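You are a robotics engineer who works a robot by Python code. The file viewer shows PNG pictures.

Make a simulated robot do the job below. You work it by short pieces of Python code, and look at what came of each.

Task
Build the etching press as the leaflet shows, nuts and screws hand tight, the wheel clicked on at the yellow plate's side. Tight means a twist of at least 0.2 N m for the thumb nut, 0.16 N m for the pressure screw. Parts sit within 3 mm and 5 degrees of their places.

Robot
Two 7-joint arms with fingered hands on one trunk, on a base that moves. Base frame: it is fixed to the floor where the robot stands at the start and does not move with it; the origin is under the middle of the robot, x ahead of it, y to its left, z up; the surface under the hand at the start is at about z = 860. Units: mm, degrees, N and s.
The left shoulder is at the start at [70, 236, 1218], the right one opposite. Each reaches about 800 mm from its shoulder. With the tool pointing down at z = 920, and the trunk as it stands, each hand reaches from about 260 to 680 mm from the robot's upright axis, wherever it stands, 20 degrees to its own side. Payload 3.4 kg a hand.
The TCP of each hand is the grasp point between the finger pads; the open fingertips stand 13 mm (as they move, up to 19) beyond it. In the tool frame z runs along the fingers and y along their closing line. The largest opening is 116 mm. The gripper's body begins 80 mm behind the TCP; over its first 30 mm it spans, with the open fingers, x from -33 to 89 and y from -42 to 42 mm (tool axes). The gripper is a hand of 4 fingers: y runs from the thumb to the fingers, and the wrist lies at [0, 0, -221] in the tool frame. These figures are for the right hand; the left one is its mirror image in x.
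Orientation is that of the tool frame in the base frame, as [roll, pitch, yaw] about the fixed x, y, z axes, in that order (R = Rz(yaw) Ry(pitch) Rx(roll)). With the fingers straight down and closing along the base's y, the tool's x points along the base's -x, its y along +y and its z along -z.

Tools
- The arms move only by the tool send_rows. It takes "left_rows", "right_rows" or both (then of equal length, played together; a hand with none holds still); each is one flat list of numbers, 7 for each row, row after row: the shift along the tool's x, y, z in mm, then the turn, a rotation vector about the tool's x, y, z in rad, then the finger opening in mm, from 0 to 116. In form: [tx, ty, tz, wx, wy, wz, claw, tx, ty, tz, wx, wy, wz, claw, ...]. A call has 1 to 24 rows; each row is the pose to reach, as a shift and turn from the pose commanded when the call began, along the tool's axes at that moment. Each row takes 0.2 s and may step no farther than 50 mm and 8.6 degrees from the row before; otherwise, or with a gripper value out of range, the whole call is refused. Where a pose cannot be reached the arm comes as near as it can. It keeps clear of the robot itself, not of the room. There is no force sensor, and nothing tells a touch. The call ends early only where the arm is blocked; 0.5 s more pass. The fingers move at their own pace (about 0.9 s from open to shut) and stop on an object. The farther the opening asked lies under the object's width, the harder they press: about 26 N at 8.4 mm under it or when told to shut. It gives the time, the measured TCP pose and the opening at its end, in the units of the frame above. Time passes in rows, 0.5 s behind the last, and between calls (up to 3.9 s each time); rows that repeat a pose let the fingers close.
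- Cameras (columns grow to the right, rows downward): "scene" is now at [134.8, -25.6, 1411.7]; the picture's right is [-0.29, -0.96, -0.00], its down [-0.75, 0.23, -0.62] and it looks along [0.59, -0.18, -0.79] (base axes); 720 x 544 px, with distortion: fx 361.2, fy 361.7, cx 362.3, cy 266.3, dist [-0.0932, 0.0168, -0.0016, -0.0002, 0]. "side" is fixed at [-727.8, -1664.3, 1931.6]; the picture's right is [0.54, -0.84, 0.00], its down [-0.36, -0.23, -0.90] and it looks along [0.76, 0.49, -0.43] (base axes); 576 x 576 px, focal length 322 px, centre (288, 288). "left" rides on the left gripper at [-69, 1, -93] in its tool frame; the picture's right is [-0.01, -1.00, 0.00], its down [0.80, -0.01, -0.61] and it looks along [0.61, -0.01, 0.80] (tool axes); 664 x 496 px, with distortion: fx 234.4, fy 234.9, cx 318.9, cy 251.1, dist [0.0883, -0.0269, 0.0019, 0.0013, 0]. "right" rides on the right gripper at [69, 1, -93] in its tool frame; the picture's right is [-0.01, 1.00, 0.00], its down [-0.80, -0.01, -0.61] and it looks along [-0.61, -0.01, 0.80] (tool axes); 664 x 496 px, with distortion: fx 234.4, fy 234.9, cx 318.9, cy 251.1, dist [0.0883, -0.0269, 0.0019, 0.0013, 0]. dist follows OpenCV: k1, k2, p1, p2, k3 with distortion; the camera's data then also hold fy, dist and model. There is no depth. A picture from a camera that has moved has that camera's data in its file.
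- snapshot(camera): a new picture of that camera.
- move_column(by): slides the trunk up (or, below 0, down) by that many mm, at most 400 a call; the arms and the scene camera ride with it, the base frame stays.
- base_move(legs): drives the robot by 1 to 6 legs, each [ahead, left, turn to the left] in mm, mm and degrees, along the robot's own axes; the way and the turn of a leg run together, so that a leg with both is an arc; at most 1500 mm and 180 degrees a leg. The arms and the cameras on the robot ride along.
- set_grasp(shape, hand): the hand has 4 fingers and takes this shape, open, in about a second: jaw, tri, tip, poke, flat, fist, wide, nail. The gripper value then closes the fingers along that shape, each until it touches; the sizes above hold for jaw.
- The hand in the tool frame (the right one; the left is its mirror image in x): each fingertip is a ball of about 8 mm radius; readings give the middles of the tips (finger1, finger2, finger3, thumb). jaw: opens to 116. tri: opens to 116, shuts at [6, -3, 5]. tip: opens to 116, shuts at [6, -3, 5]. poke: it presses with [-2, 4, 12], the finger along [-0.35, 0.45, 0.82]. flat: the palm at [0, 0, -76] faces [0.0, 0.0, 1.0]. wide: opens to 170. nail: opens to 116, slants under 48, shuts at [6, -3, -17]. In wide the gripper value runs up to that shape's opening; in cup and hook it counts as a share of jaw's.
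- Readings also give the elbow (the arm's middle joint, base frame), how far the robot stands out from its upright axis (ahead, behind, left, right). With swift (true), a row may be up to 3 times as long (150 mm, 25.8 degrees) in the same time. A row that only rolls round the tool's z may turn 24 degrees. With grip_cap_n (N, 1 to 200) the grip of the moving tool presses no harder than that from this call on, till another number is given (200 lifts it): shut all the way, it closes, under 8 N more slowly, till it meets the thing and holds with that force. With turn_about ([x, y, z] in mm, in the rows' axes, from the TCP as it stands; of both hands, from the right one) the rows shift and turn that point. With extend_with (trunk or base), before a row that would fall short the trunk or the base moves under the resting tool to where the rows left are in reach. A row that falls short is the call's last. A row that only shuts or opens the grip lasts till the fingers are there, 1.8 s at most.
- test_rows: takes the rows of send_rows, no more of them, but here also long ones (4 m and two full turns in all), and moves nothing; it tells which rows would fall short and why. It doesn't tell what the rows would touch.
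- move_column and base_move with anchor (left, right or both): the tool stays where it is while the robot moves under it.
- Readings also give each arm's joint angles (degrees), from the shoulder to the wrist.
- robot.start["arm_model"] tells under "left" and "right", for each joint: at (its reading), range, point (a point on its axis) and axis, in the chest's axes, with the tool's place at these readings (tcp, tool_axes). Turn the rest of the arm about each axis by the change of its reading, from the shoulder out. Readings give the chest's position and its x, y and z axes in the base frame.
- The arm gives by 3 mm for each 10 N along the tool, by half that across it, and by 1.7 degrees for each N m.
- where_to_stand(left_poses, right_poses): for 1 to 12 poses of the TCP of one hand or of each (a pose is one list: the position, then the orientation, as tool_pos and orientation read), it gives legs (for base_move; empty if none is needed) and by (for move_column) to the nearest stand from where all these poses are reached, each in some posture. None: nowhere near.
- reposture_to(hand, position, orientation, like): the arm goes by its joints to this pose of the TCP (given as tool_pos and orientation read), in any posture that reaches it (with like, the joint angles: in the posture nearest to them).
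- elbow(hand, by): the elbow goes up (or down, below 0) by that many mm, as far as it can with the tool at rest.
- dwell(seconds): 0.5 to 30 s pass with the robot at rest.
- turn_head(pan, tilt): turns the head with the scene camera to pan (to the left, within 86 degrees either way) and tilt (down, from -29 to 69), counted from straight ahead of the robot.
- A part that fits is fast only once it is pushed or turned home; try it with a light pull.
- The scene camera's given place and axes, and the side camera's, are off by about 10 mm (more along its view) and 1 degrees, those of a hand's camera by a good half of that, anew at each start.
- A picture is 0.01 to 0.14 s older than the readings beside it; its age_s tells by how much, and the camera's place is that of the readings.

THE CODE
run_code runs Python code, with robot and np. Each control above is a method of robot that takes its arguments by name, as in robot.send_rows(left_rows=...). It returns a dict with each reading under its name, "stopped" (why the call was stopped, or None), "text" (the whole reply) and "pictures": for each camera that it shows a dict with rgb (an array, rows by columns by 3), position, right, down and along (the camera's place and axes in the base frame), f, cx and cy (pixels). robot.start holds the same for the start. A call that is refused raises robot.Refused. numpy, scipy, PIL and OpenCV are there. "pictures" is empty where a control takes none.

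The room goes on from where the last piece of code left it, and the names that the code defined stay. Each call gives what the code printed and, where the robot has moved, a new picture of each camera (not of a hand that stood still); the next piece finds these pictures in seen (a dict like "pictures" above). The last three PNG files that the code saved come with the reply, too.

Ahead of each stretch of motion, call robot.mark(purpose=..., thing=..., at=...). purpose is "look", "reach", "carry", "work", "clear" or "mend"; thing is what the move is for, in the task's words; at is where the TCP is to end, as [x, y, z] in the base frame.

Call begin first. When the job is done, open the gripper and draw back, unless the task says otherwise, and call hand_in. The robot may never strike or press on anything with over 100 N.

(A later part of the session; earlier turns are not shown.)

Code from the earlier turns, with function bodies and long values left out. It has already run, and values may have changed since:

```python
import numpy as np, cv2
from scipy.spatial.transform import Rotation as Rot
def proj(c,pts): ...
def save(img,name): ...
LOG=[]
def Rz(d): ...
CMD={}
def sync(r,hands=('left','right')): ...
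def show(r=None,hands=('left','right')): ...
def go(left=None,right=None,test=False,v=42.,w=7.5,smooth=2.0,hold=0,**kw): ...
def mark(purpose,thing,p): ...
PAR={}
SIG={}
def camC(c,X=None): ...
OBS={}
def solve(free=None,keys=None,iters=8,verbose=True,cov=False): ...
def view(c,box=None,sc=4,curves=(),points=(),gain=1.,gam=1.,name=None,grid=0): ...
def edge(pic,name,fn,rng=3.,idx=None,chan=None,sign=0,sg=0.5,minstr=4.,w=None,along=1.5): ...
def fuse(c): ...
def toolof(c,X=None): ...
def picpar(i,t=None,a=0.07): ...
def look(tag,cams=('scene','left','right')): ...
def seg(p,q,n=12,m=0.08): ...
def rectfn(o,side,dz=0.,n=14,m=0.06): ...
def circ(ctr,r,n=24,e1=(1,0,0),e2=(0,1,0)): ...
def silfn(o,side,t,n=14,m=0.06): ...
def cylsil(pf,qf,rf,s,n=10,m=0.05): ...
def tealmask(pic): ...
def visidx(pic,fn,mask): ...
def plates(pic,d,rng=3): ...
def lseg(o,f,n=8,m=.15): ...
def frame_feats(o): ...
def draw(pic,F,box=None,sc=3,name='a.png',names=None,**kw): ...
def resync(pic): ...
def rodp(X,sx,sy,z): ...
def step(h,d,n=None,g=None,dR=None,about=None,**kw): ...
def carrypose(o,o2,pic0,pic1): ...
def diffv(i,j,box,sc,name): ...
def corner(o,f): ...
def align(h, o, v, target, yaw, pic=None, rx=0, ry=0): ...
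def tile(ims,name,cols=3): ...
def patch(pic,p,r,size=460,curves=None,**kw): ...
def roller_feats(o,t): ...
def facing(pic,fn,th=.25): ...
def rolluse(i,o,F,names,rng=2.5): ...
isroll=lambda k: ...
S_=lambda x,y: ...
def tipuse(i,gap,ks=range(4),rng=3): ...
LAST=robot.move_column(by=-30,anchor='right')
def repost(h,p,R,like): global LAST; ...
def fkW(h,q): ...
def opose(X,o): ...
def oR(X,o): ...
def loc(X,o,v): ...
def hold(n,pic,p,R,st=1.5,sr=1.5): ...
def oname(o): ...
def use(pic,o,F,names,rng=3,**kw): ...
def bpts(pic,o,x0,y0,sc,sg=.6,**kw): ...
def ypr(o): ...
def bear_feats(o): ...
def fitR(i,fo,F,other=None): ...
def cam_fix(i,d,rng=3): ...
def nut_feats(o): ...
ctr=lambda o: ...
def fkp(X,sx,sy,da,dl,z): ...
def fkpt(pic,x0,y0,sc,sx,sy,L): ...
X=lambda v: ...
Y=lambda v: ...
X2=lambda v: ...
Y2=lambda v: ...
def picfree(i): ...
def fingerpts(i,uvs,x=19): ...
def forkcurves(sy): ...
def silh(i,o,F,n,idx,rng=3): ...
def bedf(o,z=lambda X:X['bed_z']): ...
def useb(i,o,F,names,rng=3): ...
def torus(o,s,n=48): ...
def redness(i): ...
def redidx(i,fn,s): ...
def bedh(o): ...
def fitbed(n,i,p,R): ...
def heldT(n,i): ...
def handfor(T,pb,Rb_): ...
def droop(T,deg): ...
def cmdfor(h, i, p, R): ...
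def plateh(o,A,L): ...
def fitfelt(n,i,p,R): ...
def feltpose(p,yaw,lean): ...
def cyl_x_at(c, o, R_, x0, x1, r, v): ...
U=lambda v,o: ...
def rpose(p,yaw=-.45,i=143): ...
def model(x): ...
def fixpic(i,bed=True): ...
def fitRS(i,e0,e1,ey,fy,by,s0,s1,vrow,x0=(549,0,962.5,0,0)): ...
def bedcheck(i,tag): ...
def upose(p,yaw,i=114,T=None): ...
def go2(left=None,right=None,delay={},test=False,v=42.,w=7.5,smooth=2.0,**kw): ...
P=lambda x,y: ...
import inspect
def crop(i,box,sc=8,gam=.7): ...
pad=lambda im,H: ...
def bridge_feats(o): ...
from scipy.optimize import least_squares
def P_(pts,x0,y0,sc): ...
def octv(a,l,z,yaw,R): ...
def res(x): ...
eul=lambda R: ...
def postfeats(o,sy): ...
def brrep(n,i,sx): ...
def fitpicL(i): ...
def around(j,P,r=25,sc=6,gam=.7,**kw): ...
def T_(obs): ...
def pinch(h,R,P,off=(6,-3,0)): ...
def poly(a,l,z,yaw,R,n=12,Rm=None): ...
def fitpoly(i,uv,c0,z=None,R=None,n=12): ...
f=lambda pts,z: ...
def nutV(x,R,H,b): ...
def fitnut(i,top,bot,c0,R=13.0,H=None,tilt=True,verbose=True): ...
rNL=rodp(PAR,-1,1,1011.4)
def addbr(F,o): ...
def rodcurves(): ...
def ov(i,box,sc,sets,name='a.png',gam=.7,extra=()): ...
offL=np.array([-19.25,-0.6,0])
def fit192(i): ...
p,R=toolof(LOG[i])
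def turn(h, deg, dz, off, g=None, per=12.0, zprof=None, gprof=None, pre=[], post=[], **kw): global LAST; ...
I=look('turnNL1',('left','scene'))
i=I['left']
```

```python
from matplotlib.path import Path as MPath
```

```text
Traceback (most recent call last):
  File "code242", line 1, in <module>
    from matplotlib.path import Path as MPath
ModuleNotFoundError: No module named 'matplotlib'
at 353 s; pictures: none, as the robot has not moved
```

```python
c=camC(LOG[199]); print(type(c), c.keys() if isinstance(c,dict) else len(c))
print(list(OBS.keys())[-5:] if isinstance(OBS,dict) else OBS[-1]); 
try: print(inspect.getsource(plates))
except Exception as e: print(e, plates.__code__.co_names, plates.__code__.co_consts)
print({k:round(float(PAR[k]),2) for k in PAR if k.startswith('base') or k.startswith('yel') or k.startswith('mat') or k.startswith('rs') or k.startswith('RS') or k.startswith('bed') or k.startswith('felt')})
print([SIG['p199_%d'%k] for k in range(6)] if 'p199_0' in SIG else [SIG['p196_%d'%k] for k in range(6)])
```

```text
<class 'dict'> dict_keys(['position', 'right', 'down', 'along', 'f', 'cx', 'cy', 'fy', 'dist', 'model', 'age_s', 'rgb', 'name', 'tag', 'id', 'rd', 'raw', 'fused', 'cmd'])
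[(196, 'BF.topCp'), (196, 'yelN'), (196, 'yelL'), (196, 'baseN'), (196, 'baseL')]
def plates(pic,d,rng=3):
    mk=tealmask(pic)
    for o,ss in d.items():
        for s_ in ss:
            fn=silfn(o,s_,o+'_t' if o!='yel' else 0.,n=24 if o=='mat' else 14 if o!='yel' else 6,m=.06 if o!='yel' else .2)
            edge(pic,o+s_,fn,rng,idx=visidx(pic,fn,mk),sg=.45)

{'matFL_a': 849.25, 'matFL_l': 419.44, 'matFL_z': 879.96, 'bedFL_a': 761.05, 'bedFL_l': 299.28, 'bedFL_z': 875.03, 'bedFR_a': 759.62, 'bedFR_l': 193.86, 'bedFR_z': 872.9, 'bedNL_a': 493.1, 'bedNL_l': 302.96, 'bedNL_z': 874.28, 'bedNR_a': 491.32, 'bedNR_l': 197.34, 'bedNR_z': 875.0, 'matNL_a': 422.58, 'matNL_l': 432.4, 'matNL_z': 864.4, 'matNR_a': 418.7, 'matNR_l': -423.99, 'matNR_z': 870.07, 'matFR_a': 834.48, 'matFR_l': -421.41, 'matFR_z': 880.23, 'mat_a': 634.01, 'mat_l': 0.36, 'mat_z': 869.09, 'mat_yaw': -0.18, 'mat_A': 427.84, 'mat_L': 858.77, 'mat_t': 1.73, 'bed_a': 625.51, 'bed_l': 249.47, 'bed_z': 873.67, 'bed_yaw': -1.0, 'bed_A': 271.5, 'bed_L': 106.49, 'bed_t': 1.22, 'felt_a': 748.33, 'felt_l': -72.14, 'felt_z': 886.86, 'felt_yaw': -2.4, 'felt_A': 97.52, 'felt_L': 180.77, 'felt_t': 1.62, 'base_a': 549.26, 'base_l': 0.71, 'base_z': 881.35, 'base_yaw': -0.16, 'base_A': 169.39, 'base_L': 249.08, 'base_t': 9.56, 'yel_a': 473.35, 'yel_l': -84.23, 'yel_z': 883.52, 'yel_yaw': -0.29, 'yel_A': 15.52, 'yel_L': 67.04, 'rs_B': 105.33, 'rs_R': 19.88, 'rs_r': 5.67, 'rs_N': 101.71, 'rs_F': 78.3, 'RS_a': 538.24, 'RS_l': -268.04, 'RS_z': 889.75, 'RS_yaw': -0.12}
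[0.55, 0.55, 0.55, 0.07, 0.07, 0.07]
at 353 s; pictures: none, as the robot has not moved
```

```python
HM={}
m=np.zeros((496,664),np.uint8)
cv2.fillPoly(m,[np.array([(15,496),(25,400),(45,320),(70,255),(100,228),(150,222),(205,205),(232,183),(280,183),(288,168),(345,168),(352,183),(398,183),(445,222),(520,238),(550,290),(590,440),(600,496),(410,496),(395,330),(345,300),(285,300),(235,335),(228,496)])],1)
m[455:]=1; HM['left']=m
m=np.zeros((496,664),np.uint8)
cv2.fillPoly(m,[np.array([(90,496),(150,400),(155,260),(200,232),(250,205),(262,192),(292,192),(298,176),(358,176),(365,192),(395,192),(450,225),(515,240),(528,385),(600,496),(400,496),(398,335),(355,295),(300,295),(262,335),(262,496)])],1)
m[385:,120:570]=1; HM['right']=m
EXB=[]  # extra boxes (centre, half sizes)
def boxes():
    B=[((617.3,0.1,933.5),(8.9,43.7,51.5)),((481.4,1.3,933.5),(8.9,43.7,51.5)),((617.3,0.2,991.1),(9.1,43.9,6.3)),((481.3,1.1,991.1),(9.1,43.9,6.3)),
       ((617.3,0.3,969),(12.6,21,11)),((481.4,1.3,969),(12.6,21,11)),((617.3,0.3,903),(12.6,21,11)),((481.4,1.3,903),(12.6,21,11)),((550.6,1.4,939),(53.5,136,3.5)),((549,1.1,962.6),(53,18,18)),((460,1.1,962.6),(14,6,6))]
    for sx in(1,-1):
        for sy in(1,-1): B.append((tuple(rodp(PAR,sx,sy,1004.4)),(4,4,7))); B.append(((549.2+sx*65,0.7+sy*105,907),(11,14,26)))
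    return B+EXB
def visible(c,P,sh=0.45):
    o=np.array(c['position'],float); ok=np.ones(len(P),bool); D=P-o
    for ce,hs in boxes():
        lo=np.array(ce)-np.array(hs)+sh; hi=np.array(ce)+np.array(hs)-sh
        with np.errstate(divide='ignore',invalid='ignore'):
            t1=(lo-o)/D; t2=(hi-o)/D
        tn=np.minimum(t1,t2).max(1); tf=np.maximum(t1,t2).min(1)
        ok&=~((tn<tf)&(tn<0.992)&(tf>0))
    return ok
def boxedges(o,T,L,H,vert=None):
    F={}
    for sx in(1,-1):
        for z,zn in((0,'t'),(1,'b')):
            F['x%d%s'%(sx,zn)]=lseg(o,lambda X,sx=sx,z=z:([sx*X[T]/2,-X[L]/2,-z*X[H]],[sx*X[T]/2,X[L]/2,-z*X[H]]),22,.03)
            F['y%d%s'%(sx,zn)]=lseg(o,lambda X,sx=sx,z=z:([-X[T]/2,sx*X[L]/2,-z*X[H]],[X[T]/2,sx*X[L]/2,-z*X[H]]),6,.15)
        for sy in(1,-1):
            F['v%d%d'%(sx,sy)]=lseg(o,lambda X,sx=sx,sy=sy:([sx*X[T]/2,sy*X[L]/2,0],[sx*X[T]/2,sy*X[L]/2,-(vert or X[H])]),10 if vert else 4,.12)
    return F
AF={}
for o in('BF','BNr'):
    for k,f in boxedges(o,'br_T','br_L','br_H').items(): AF[o+'#'+k]=f
for o in('fF','fN'):
    for k,f in boxedges(o,'fr_T','fr_W','fr_H',vert=90).items():
        if k[0]=='v': AF[o+'#'+k]=f
for o,ss in(('yel','NFLR'),('base','NFLR')):
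    for s_ in ss: AF[o+'#'+s_]=silfn(o,s_,o+'_t' if o!='yel' else 0.,n=14 if o!='yel' else 6,m=.06 if o!='yel' else .2)
def autofit(i,rngs=(3,1.8),show_=None,mask=None,skip=()):
    h=LOG[i]['name']; mk=HM.get(h) if mask is None else mask
    for rng in rngs:
        c=camC(LOG[i]); cv=[]; H_,W_=c['rgb'].shape[:2]
        for k in [k for k in OBS if k[0]==i and '#' in k[1]]: OBS.pop(k)
        for n,f in AF.items():
            if any(n.startswith(s) for s in skip): continue
            P=f(PAR,c); uv=proj(c,P); ok=(uv[:,0]>25)&(uv[:,0]<W_-25)&(uv[:,1]>8)&(uv[:,1]<H_-8)
            if mk is not None: ok[ok]&=mk[uv[ok,1].astype(int),uv[ok,0].astype(int)]==0
            ok&=visible(c,P)
            if ok.sum()>=3 and np.linalg.norm(uv[ok][0]-uv[ok][-1])>4:
                edge(i,n,f,rng,idx=list(np.where(ok)[0])); cv.append((f,ok))
        solve(free=picfree(i),verbose=(rng==rngs[-1]))
    if show_:
        c=camC(LOG[i]); view(i,show_[0],show_[1],gam=.7,name=show_[2],points=[uv for f,ok in cv for uv in proj(c,f(PAR,c)[ok])])
    p,R=toolof(LOG[i]) if h in('left','right') else (None,None)
    if p is not None:
        pc,Rc=LOG[i]['cmd'][h][:2]; print(i,h,'true',p.round(2),'-cmd',(p-pc).round(2),Rot.from_matrix(R@Rc.T).as_rotvec(degrees=True).round(2))
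    return p,R
for i in (192,194,196,197,199):
    p,R=autofit(i,show_=((140,60,540,380),3,'a.png') if i==199 else ((140,60,540,380),3,'b.png') if i==197 else None); print('   nut top - rod',(p+R@(offL+[0,0,-1.25])-rNL).round(2))
```

```text
rms px 0.614 n 6
192 left true [ 498.09   27.42 1028.62] -cmd [-1.22 -0.03  0.72] [ 0.02 -0.01  0.07]
   nut top - rod [-1.48 -0.04 18.47]
rms px 0.666 n 6
194 left true [ 499.61   27.66 1023.16] -cmd [-1.2   0.36  1.76] [0.03 0.01 0.13]
   nut top - rod [ 0.03  0.18 13.01]
rms px 0.639 n 6
196 left true [ 500.28   26.88 1020.72] -cmd [-0.53  0.27  1.52] [ 0.03 -0.01  0.11]
   nut top - rod [ 0.71 -0.59 10.57]
rms px 0.672 n 6
b.png pic 197 x0,y0,sc 140 60 3
197 left true [ 500.35   26.91 1020.48] -cmd [-0.46  0.31  1.28] [-0.07 -0.01  0.11]
   nut top - rod [ 0.78 -0.55 10.32]
rms px 0.68 n 6
a.png pic 199 x0,y0,sc 140 60 3
199 left true [ 463.28   28.76 1018.15] -cmd [-0.34  1.    1.95] [0.29 0.13 0.23]
   nut top - rod [0.89 0.23 7.98]
at 353 s; pictures: b.png, a.png
```

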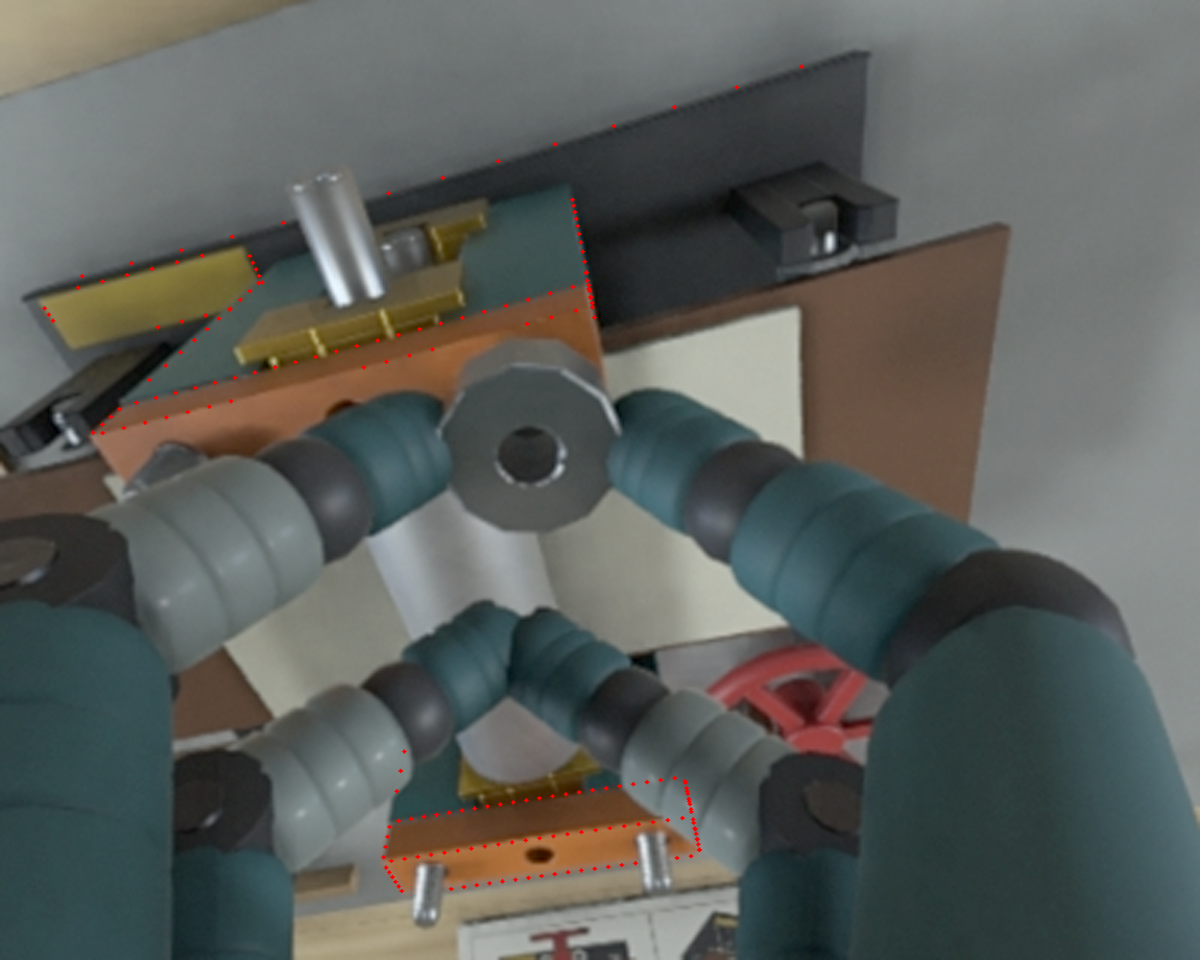

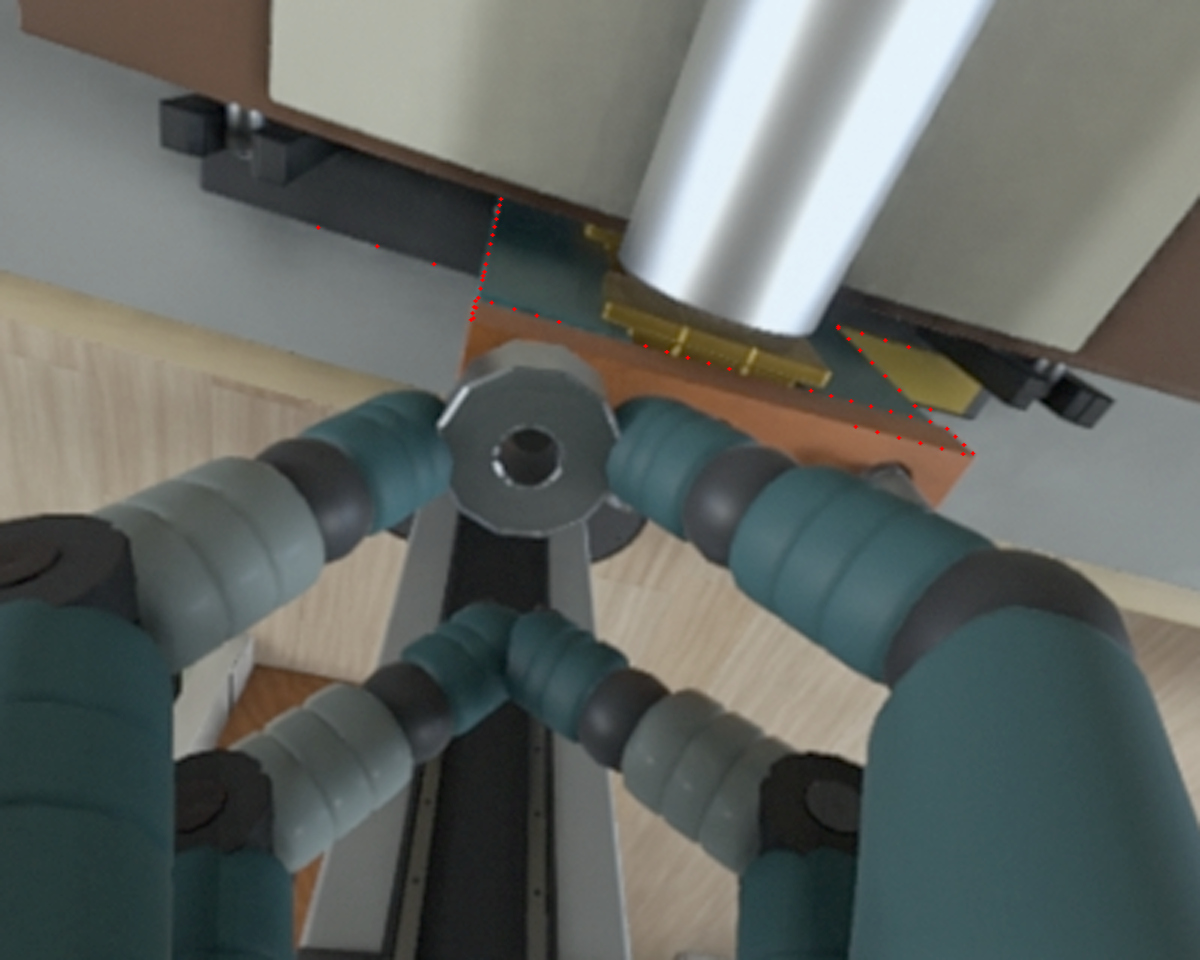

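```python
mark('work','thumb nut',rNL+[0,0,4]+Rz(30)@[19,0,0])
turn('left',165,2.0,offL,per=8.5)
show(hands=('left',)); print(LAST['left_fingertips'])
I=look('turnNL2',('left',)); i=I['left']
p,R=autofit(i,show_=((140,60,540,380),3,'a.png')); print('   nut top - rod',(p+R@(offL+[0,0,-1.25])-rNL).round(2))
save(np.hstack([view(j,(275,165,355,248),6,gam=.6) for j in (197,199,i)]),'b.png')
```

```text
left pos [ 498.8   42.4 1015.5] z [-0.  0. -1.] y [ 0.5  -0.86 -0.  ] gap 21.5 | vs cmd [-0.5  1.2  1.3] [0.22 0.01 0.1 ] q [90, 28, -81, 113, -87, 98, -160]
t 358.2 stand [125.1 -36.4   5.3] chest z 1192.3 stopped None
[[-18.5, 15.8, 3.4], [18.9, 5.4, -0.4], [19.4, -1.6, -1.8], [-17.9, -17.8, 3.1]]
turnNL2 {'left': 201}
rms px 0.681 n 6
a.png pic 201 x0,y0,sc 140 60 3
201 left true [ 498.13   42.5  1016.63] -cmd [-1.2   1.23  2.43] [ 0.3  -0.03  0.18]
   nut top - rod [0.07 0.34 6.42]
at 358 s; pictures: scene, left, side, a.png, b.png
```

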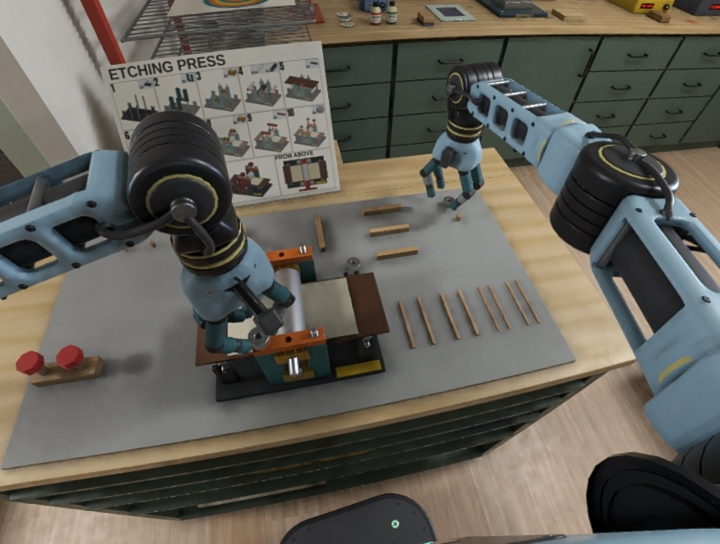

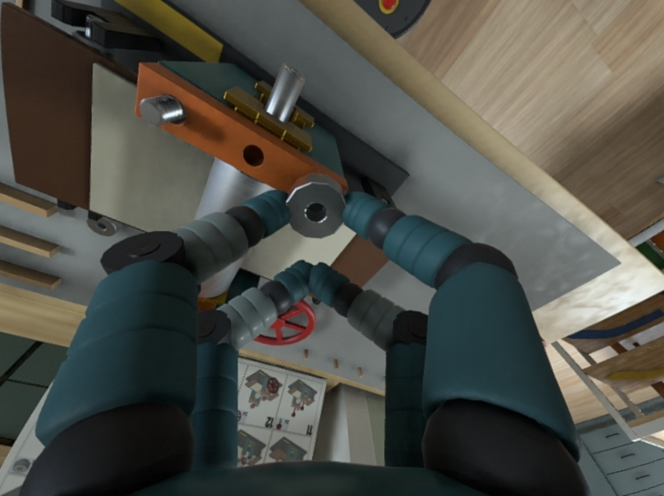

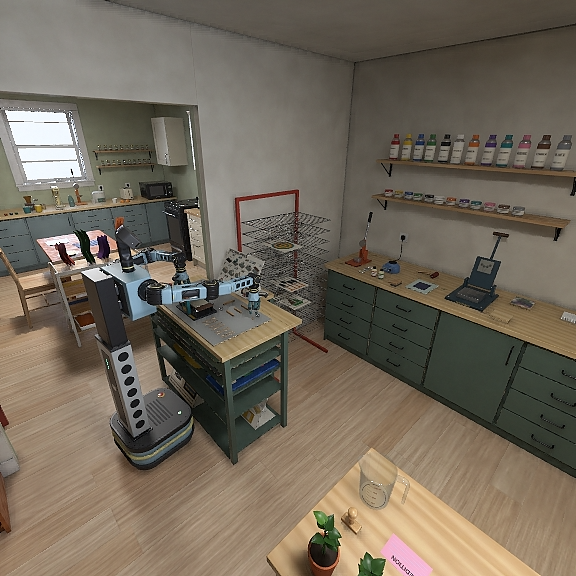

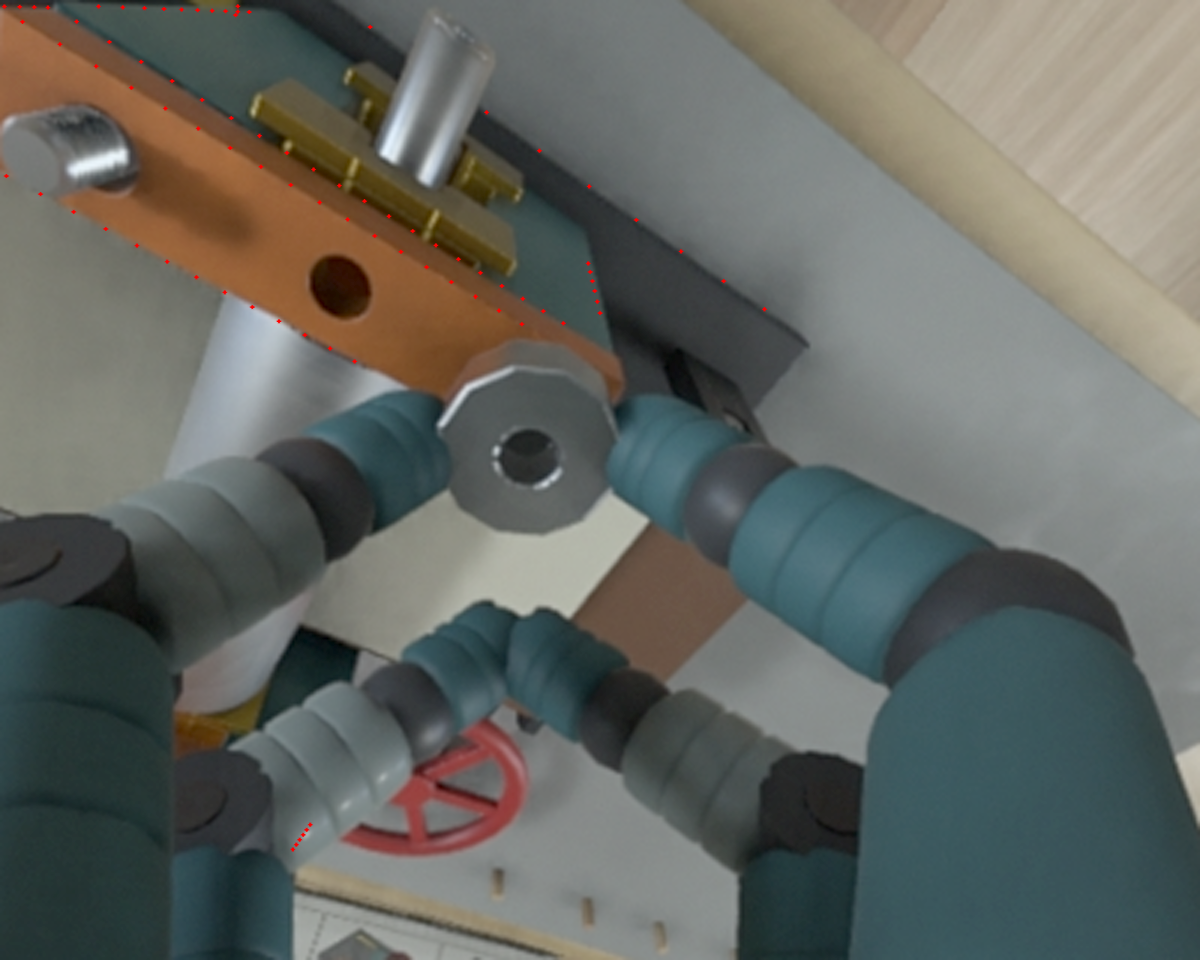

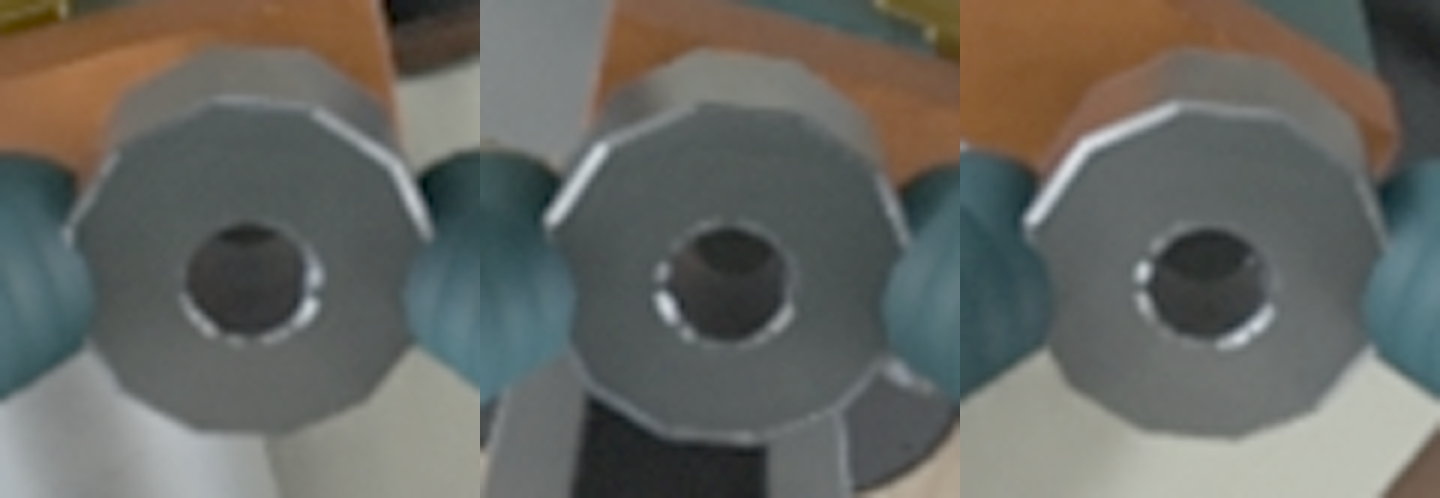

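```python
mark('work','thumb nut',rNL+[0,0,4]+Rz(345)@[19,0,0])
turn('left',-315,0.0,offL,g=35,per=23,pre=[[0,0,0,0,0,0,35]],swift=True)
show(hands=('left',)); print(LAST['left_fingertips'])
I=look('backNL',('left',)); i=I['left']
p,R=autofit(i); print('   pinch - rod',(p+R@(offL+[0,0,-1.25])-rNL).round(2))
view(i,(275,165,355,248),11,name='a.png',gam=.7);
```

```text
left pos [ 500.1   28.9 1016.5] z [ 0.  0. -1.] y [-0.26 -0.97 -0.  ] gap 35.2 | vs cmd [-0.8  2.3  2.3] [ 0.19 -0.05  0.1 ] q [96, 26, -88, 111, -84, 92, 156]
t 362.6 stand [125.1 -36.4   5.3] chest z 1196.7 stopped None
[[-19.1, 24.7, 4.1], [19.5, 25.1, 3.7], [18.9, -25.7, 5.0], [-17.7, -24.9, 3.6]]
backNL {'left': 202}
rms px 0.603 n 6
202 left true [ 499.74   27.4  1016.01] -cmd [-1.07  0.79  1.81] [ 0.3  -0.08  0.19]
   pinch - rod [ 0.16 -0.11  5.87]
a.png pic 202 x0,y0,sc 275 165 11
at 363 s; pictures: scene, left, side, a.png
```

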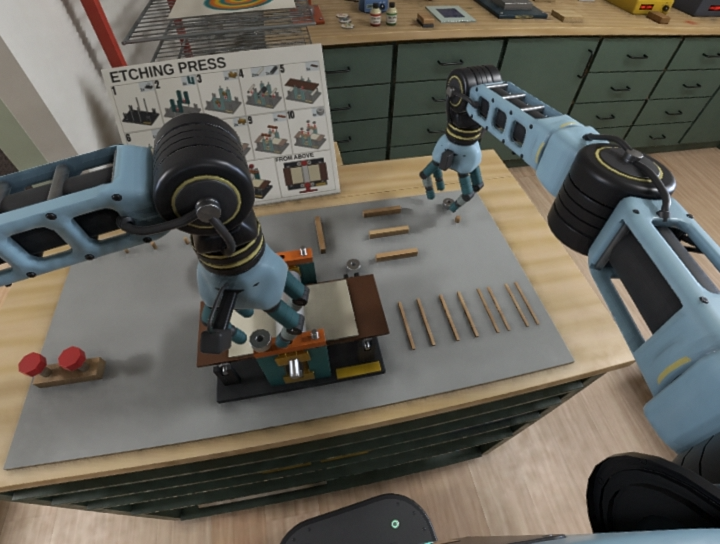

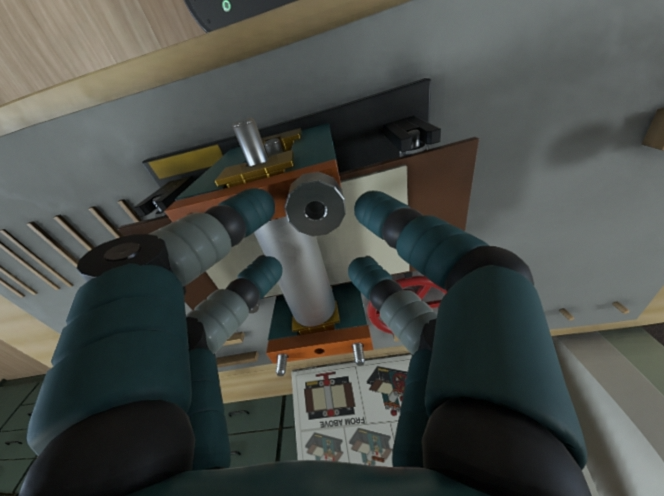

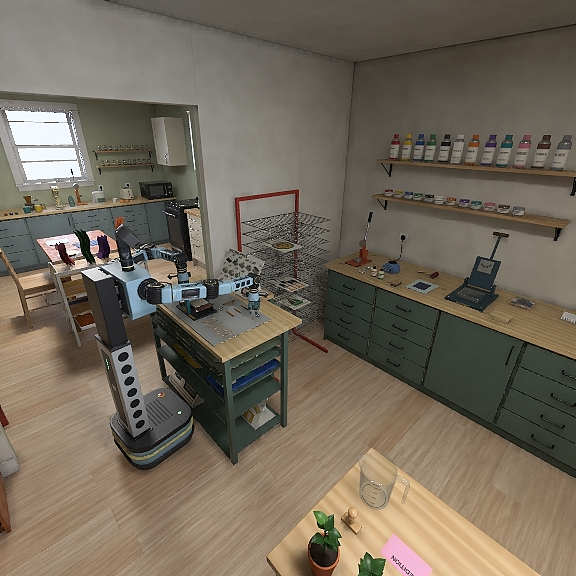

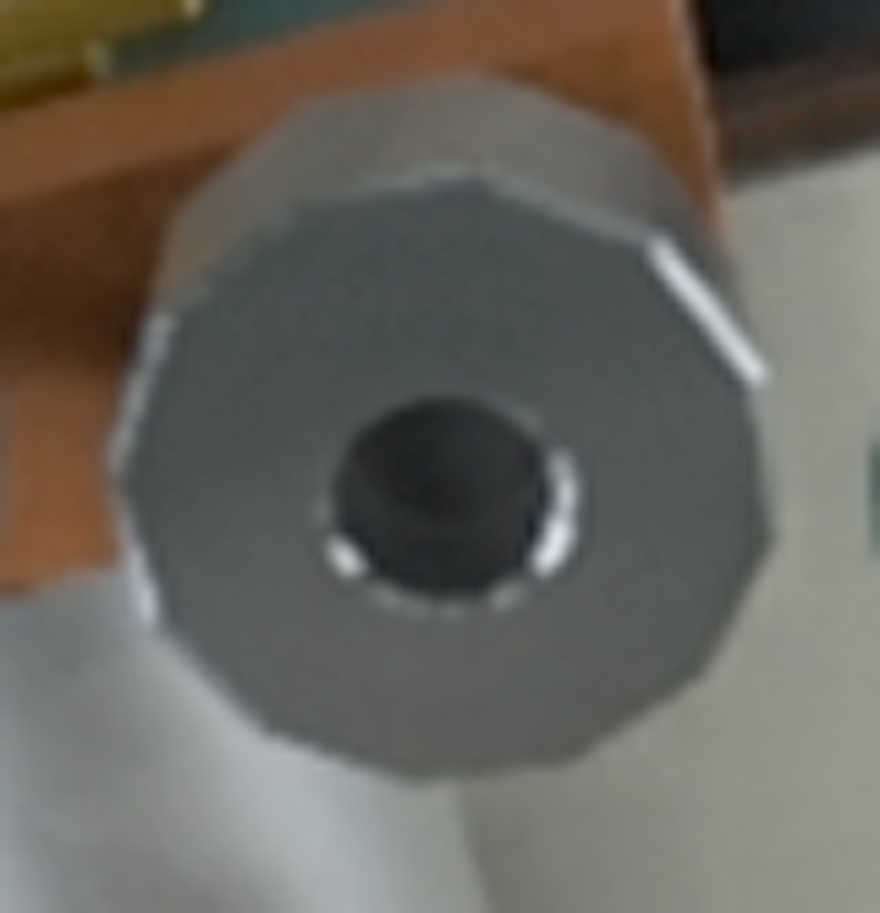

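```python
def nutz(i,top,rod,bot=None):
    c=camC(LOG[i])
    def res(x):
        V=proj(c,poly(rod[0]+x[2],rod[1]+x[3],x[0],x[1],13.0)); return np.concatenate([V[np.argmin(np.linalg.norm(V-q,axis=1))]-q for q in top]+[x[2:4]/0.3])
    s=min((least_squares(res,[1014,y,0,0],loss='soft_l1') for y in(0,10,20)),key=lambda s:s.cost)
    print('nut top z %.2f yaw %.1f off'%(s.x[0],s.x[1]%30),s.x[2:].round(2),'rms',np.sqrt(np.mean(s.fun[:-2]**2)).round(2)); return s.x
top=P_([(110,470),(160,320),(300,205),(480,172),(660,240),(768,380),(774,540),(710,680),(578,762),(418,780),(262,735),(148,622)],275,165,11)
nutz(202,top,rNL)
fitnut(202,top,P_([(165,215),(300,103),(470,72),(632,130)],275,165,11),rNL+[0,0,4],H=9.8);
top=P_([(1026-960,222),(1083-960,143),(1175-960,103),(1282-960,115),(1358-960,175),(1318-960,410),(1237-960,438),(1142-960,430),(1075-960,385)],275,165,6)
nutz(201,top,rNL);
```

```text
nut top z 1016.05 yaw 9.5 off [ 0.19 -0.37] rms 0.36
nut [ 481.53   32.49 1015.58    9.41   -1.45    1.62   13.  ] rms 0.38 | tool: top [-18.9   -0.27   0.44] bot [-19.1    0.09  10.23] axis [ 0.02 -0.04 -1.  ]
nut top z 1018.38 yaw 9.4 off [0.03 0.27] rms 0.39
at 363 s; pictures: none, as the robot has not moved
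```

```python
def stroke(h,deg,z0,z1,z2,off,g,go_,per=16.,**kw):
    # sink z0 while open, close, then turn while going from z1 to z2 (all from the present command)
    pre=[[0,0,z0,0,0,0,go_]] if abs(z0)>1e-6 else []
    pre+=[[0,0,z0,0,0,0,g]]
    return turn(h,deg,1.0,off,g=g,per=per,pre=pre,zprof=lambda u:z0+(z1-z0)*min(1,u*12)+(z2-z1)*u,swift=True,**kw)
mark('work','thumb nut',rNL+[0,0,2]+Rz(30)@[19,0,0])
stroke('left',315,1.7,2.7,4.2,offL,16,35)
show(hands=('left',)); print(LAST['left_fingertips'])
I=look('turnNL3',('left',)); i=I['left']
p,R=autofit(i); print('   pinch - rod',(p+R@(offL+[0,0,-1.25])-rNL).round(2))
view(i,(275,165,355,248),11,name='a.png',gam=.7);
```

```text
left pos [ 497.6   42.3 1011.4] z [-0. -0. -1.] y [ 0.5  -0.87 -0.  ] gap 17.9 | vs cmd [-1.7  1.1  1.4] [-0.1   0.17 -0.  ] q [88, 28, -82, 114, -88, 98, -160]
t 368.4 stand [125.1 -36.4   5.3] chest z 1198.2 stopped None
[[-18.8, 17.1, 4.7], [18.6, 7.8, 0.9], [18.6, -6.3, 0.6], [-19.2, -18.1, 3.8]]
turnNL3 {'left': 203}
rms px 0.712 n 6
203 left true [ 498.06   41.97 1012.27] -cmd [-1.28  0.7   2.27] [0.04 0.17 0.05]
   pinch - rod [-0.02 -0.15  2.17]
a.png pic 203 x0,y0,sc 275 165 11
at 368 s; pictures: scene, left, side, a.png
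```

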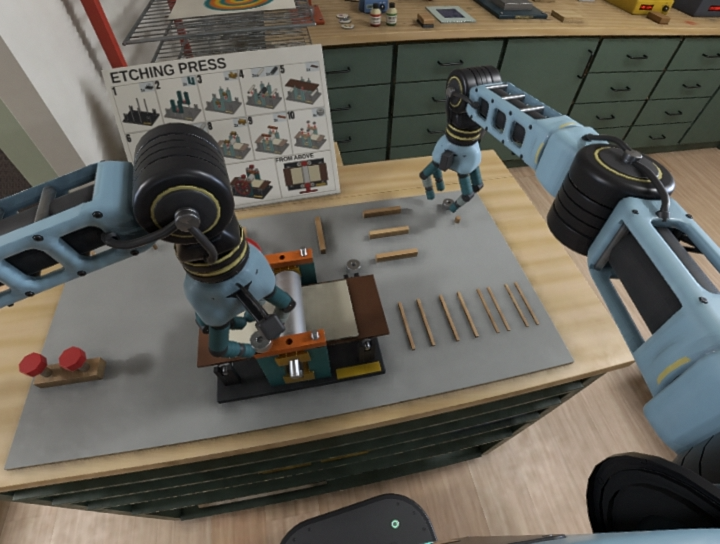

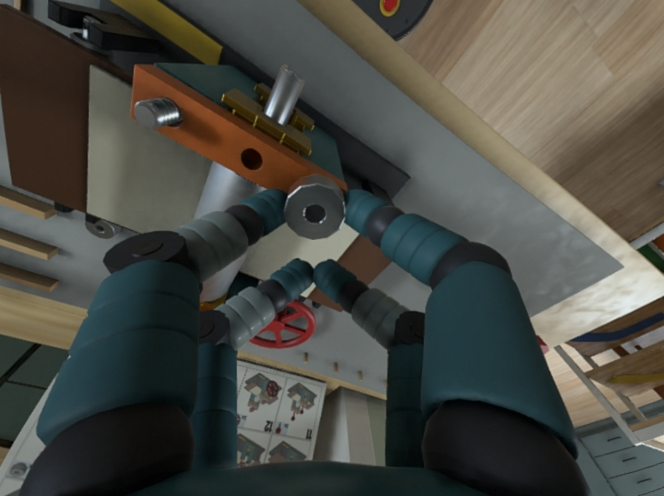

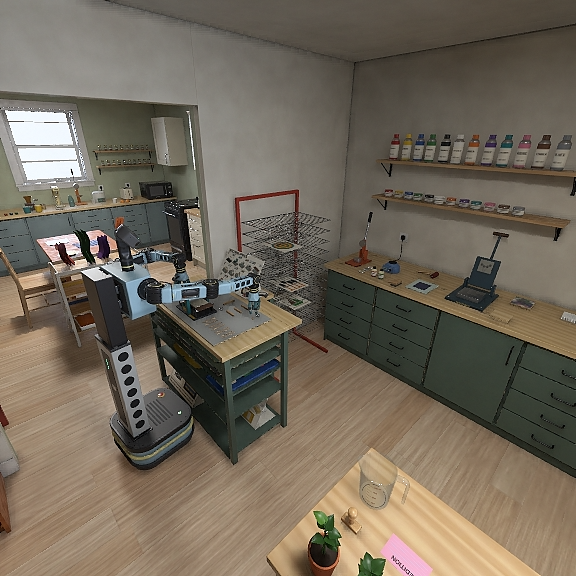

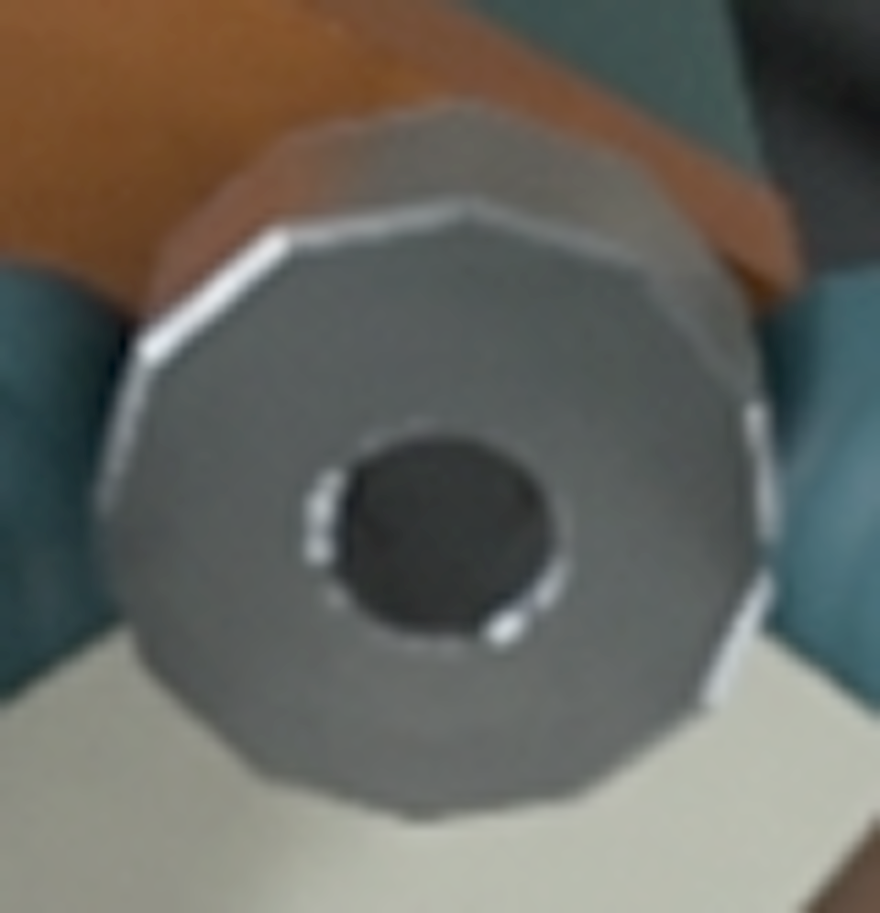

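```python
top=P_([(98,520),(143,355),(280,235),(468,203),(648,268),(760,405),(778,570),(712,712),(582,797),(420,820),(262,777),(140,665)],275,165,11)
nutz(203,top,rNL)
fitnut(203,top,P_([(158,248),(288,133),(465,100),(632,158),(742,282)],275,165,11),rNL+[0,0,4],H=9.8);
```

```text
nut top z 1014.49 yaw 25.9 off [ 0.61 -0.3 ] rms 0.28
nut [ 481.75   32.62 1014.52   25.96   -1.04    0.68   13.  ] rms 0.29 | tool: top [-18.81  -0.08  -2.2 ] bot [-18.97   0.03   7.59] axis [ 0.02 -0.01 -1.  ]
at 368 s; pictures: none, as the robot has not moved
```

```python
from scipy.ndimage import map_coordinates, gaussian_filter
def nutauto(i,rod,z0,dz=2.5,name=None,n=12,R=13.0,Hs=9.8,box=None,sc=7):
    c=camC(LOG[i]); im=gaussian_filter(c['rgb'].astype(float),(0.6,0.6,0))
    gy,gx=np.gradient(im,axis=(0,1)); o=np.array(c['position'])
    u=np.linspace(.15,.85,5)[None,:,None]
    def score(x):
        s=0
        for b in(0,1):
            V=poly(rod[0]+x[2],rod[1]+x[3],x[0]-b*Hs,x[1],R,n); V2=np.roll(V,-1,0)
            mid=(V+V2)/2; nr=mid-np.r_[rod[0]+x[2],rod[1]+x[3],mid[0,2]]; nr/=np.linalg.norm(nr,axis=1)[:,None]
            d=o-mid; d[:,2]=0; d/=np.linalg.norm(d,axis=1)[:,None]; f=(nr*d).sum(1)
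            w=(f>.45)*1. if b else np.where(f<-.3,1.,0.)
            P=V[:,None]*(1-u)+V2[:,None]*u; uv=proj(c,P.reshape(-1,3)).reshape(n,5,2)
            t=uv[:,-1]-uv[:,0]; t/=np.linalg.norm(t,axis=1)[:,None]
            G=np.stack([map_coordinates(gx[...,k],[uv[...,1],uv[...,0]],order=1)*t[:,1:2]-map_coordinates(gy[...,k],[uv[...,1],uv[...,0]],order=1)*t[:,0:1] for k in range(3)],-1)
            e=np.sqrt(np.linalg.norm(G,axis=-1)+1).mean(1); s+=(e*w).sum()/max(w.sum(),1)
        return s-0.15*(x[2]**2+x[3]**2)
    per=360/n
    G=[(z,y,0,0) for z in np.arange(z0-dz,z0+dz+.01,.5) for y in np.arange(0,per,per/8)]
    G.sort(key=lambda x:-score(x))
    from scipy.optimize import minimize
    s=min((minimize(lambda x:-score(x),g,method='Nelder-Mead',options=dict(initial_simplex=np.array(g)+np.vstack([np.zeros(4),np.diag([.4,2.5,.3,.3])]),xatol=.03,fatol=1e-3)) for g in G[:3]),key=lambda s:s.fun); x=s.x
    print('top z %.2f yaw %.1f off'%(x[0],x[1]%per),x[2:].round(2))
    if name:
        cv=[np.vstack([poly(rod[0]+x[2],rod[1]+x[3],x[0]-b*Hs,x[1],R,n)]*2)[:n+1] for b in(0,1)]
        q=proj(c,np.array([[rod[0],rod[1],x[0]-4]]))[0]; r=int(R*3.4); bx=box or (q[0]-r,q[1]-r,q[0]+r,q[1]+r)
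        save(np.hstack([view(i,bx,sc,gam=.7,curves=cv),view(i,bx,sc,gam=.7)]),name)
    return x
nutauto(202,rNL,1015.5); nutauto(203,rNL,1015.5); nutauto(201,rNL,1017)
mark('work','thumb nut',rNL+[0,0,1]+Rz(30)@[19,0,0])
turn('left',-315,0.0,offL,g=35,per=23,pre=[[0,0,0,0,0,0,35]],swift=True)
stroke('left',315,0,0,1.0,offL,14,35)
show(hands=('left',)); print(LAST['left_fingertips'])
I=look('turnNL4',('left',)); i=I['left']
p,R=autofit(i); nutauto(i,rNL,1013,name='a.png');
```

```text
top z 1015.35 yaw 10.0 off [ 0.37 -0.3 ]
top z 1014.92 yaw 16.2 off [ 0.34 -0.68]
top z 1018.67 yaw 12.2 off [0.03 0.03]
left pos [ 499.3   43.6 1010. ] z [-0.  0. -1.] y [ 0.5  -0.86 -0.  ] gap 19.8 | vs cmd [-0.   2.3  1. ] [0.22 0.01 0.1 ] q [89, 28, -82, 114, -88, 97, -160]
t 378.5 stand [125.1 -36.4   5.3] chest z 1195.3 stopped None
[[-19.1, 16.5, 4.3], [19.1, 5.6, -0.8], [18.8, -6.4, 0.0], [-19.0, -18.0, 2.9]]
turnNL4 {'left': 204}
rms px 0.736 n 6
204 left true [ 498.67   41.99 1010.34] -cmd [-0.67  0.72  1.34] [0.29 0.04 0.12]
top z 1013.73 yaw 16.9 off [ 0.4  -0.61]
at 379 s; pictures: scene, side, a.png
```

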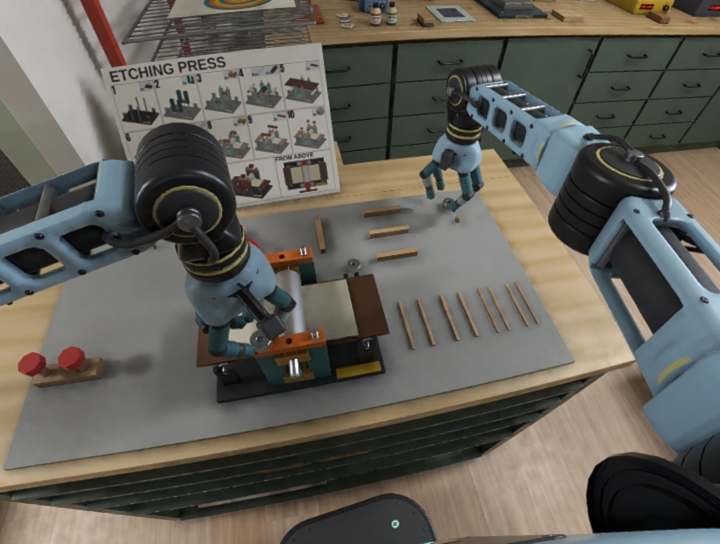

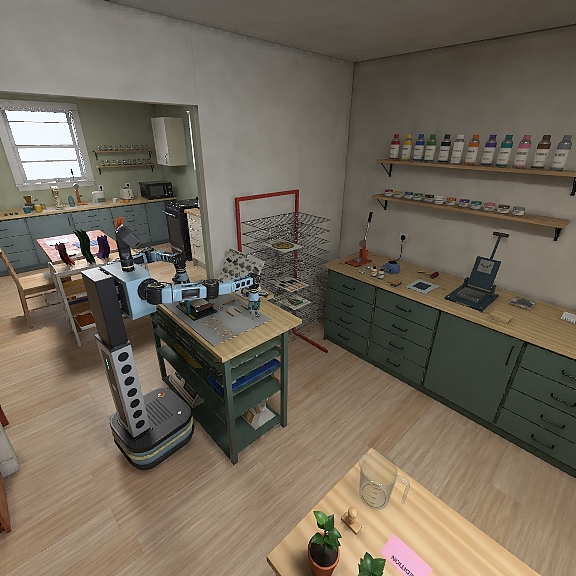

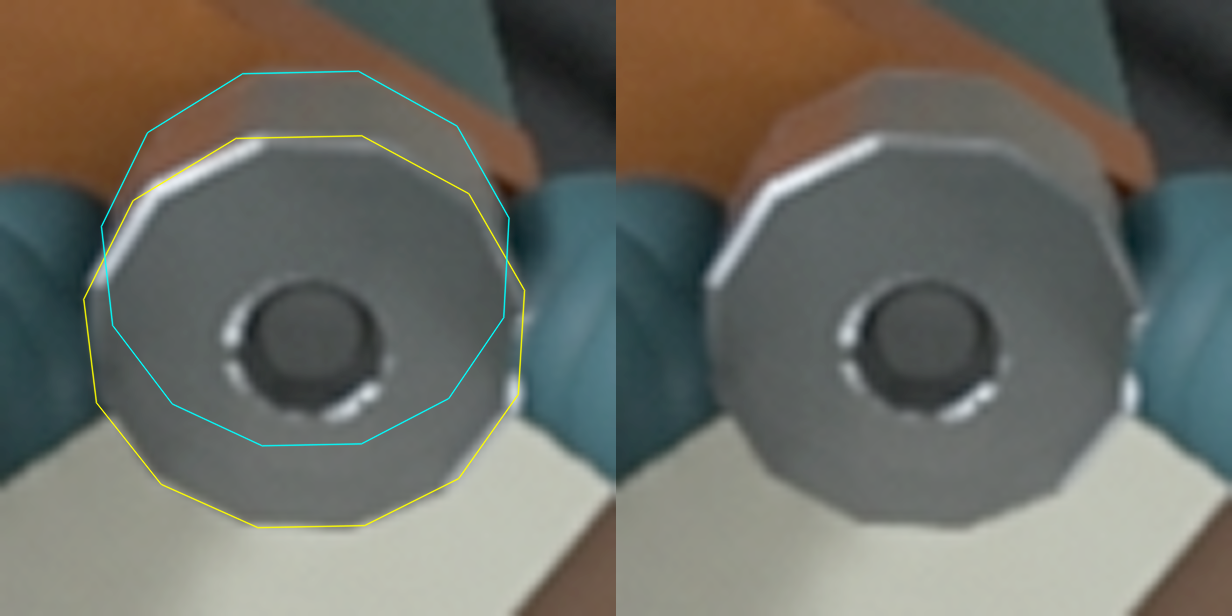

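```python
def unwind(h,deg,up,off,g,per=23):
    return turn(h,-deg,-up,off,g=g,per=per,pre=[[0,0,0,0,0,0,g]],zprof=lambda u:min(1,u*12),swift=True)
def nutview(i,rod,z,name='a.png',sc=10,r=42):
    q=proj(camC(LOG[i]),np.array([[rod[0],rod[1],z-4]]))[0]; view(i,(q[0]-r,q[1]-r,q[0]+r,q[1]+r),sc,gam=.7,name=name)
unwind('left',315,1.3,offL,35)
stroke('left',315,0,0,0.3,offL,14,35)
show(hands=('left',)); print(LAST['left_fingertips'])
I=look('turnNL5',('left',)); i=I['left']
p,R=autofit(i); view(i,(275,165,355,248),11,name='a.png',gam=.7);
```

```text
left pos [ 497.1   43.1 1009.8] z [-0.  0. -1.] y [ 0.51 -0.86 -0.  ] gap 17.1 | vs cmd [-2.2  1.9 -0.2] [0.17 0.1  0.3 ] q [88, 28, -82, 114, -89, 97, -160]
t 388.8 stand [125.1 -36.4   5.3] chest z 1196.8 stopped None
[[-19.0, 18.0, 4.0], [18.6, 6.9, 0.7], [18.5, -5.7, 1.2], [-18.7, -17.6, 3.9]]
turnNL5 {'left': 205}
rms px 0.66 n 6
205 left true [ 497.94   42.85 1011.29] -cmd [-1.4   1.58  1.29] [0.25 0.06 0.25]
a.png pic 205 x0,y0,sc 275 165 11
at 389 s; pictures: scene, side, a.png
```

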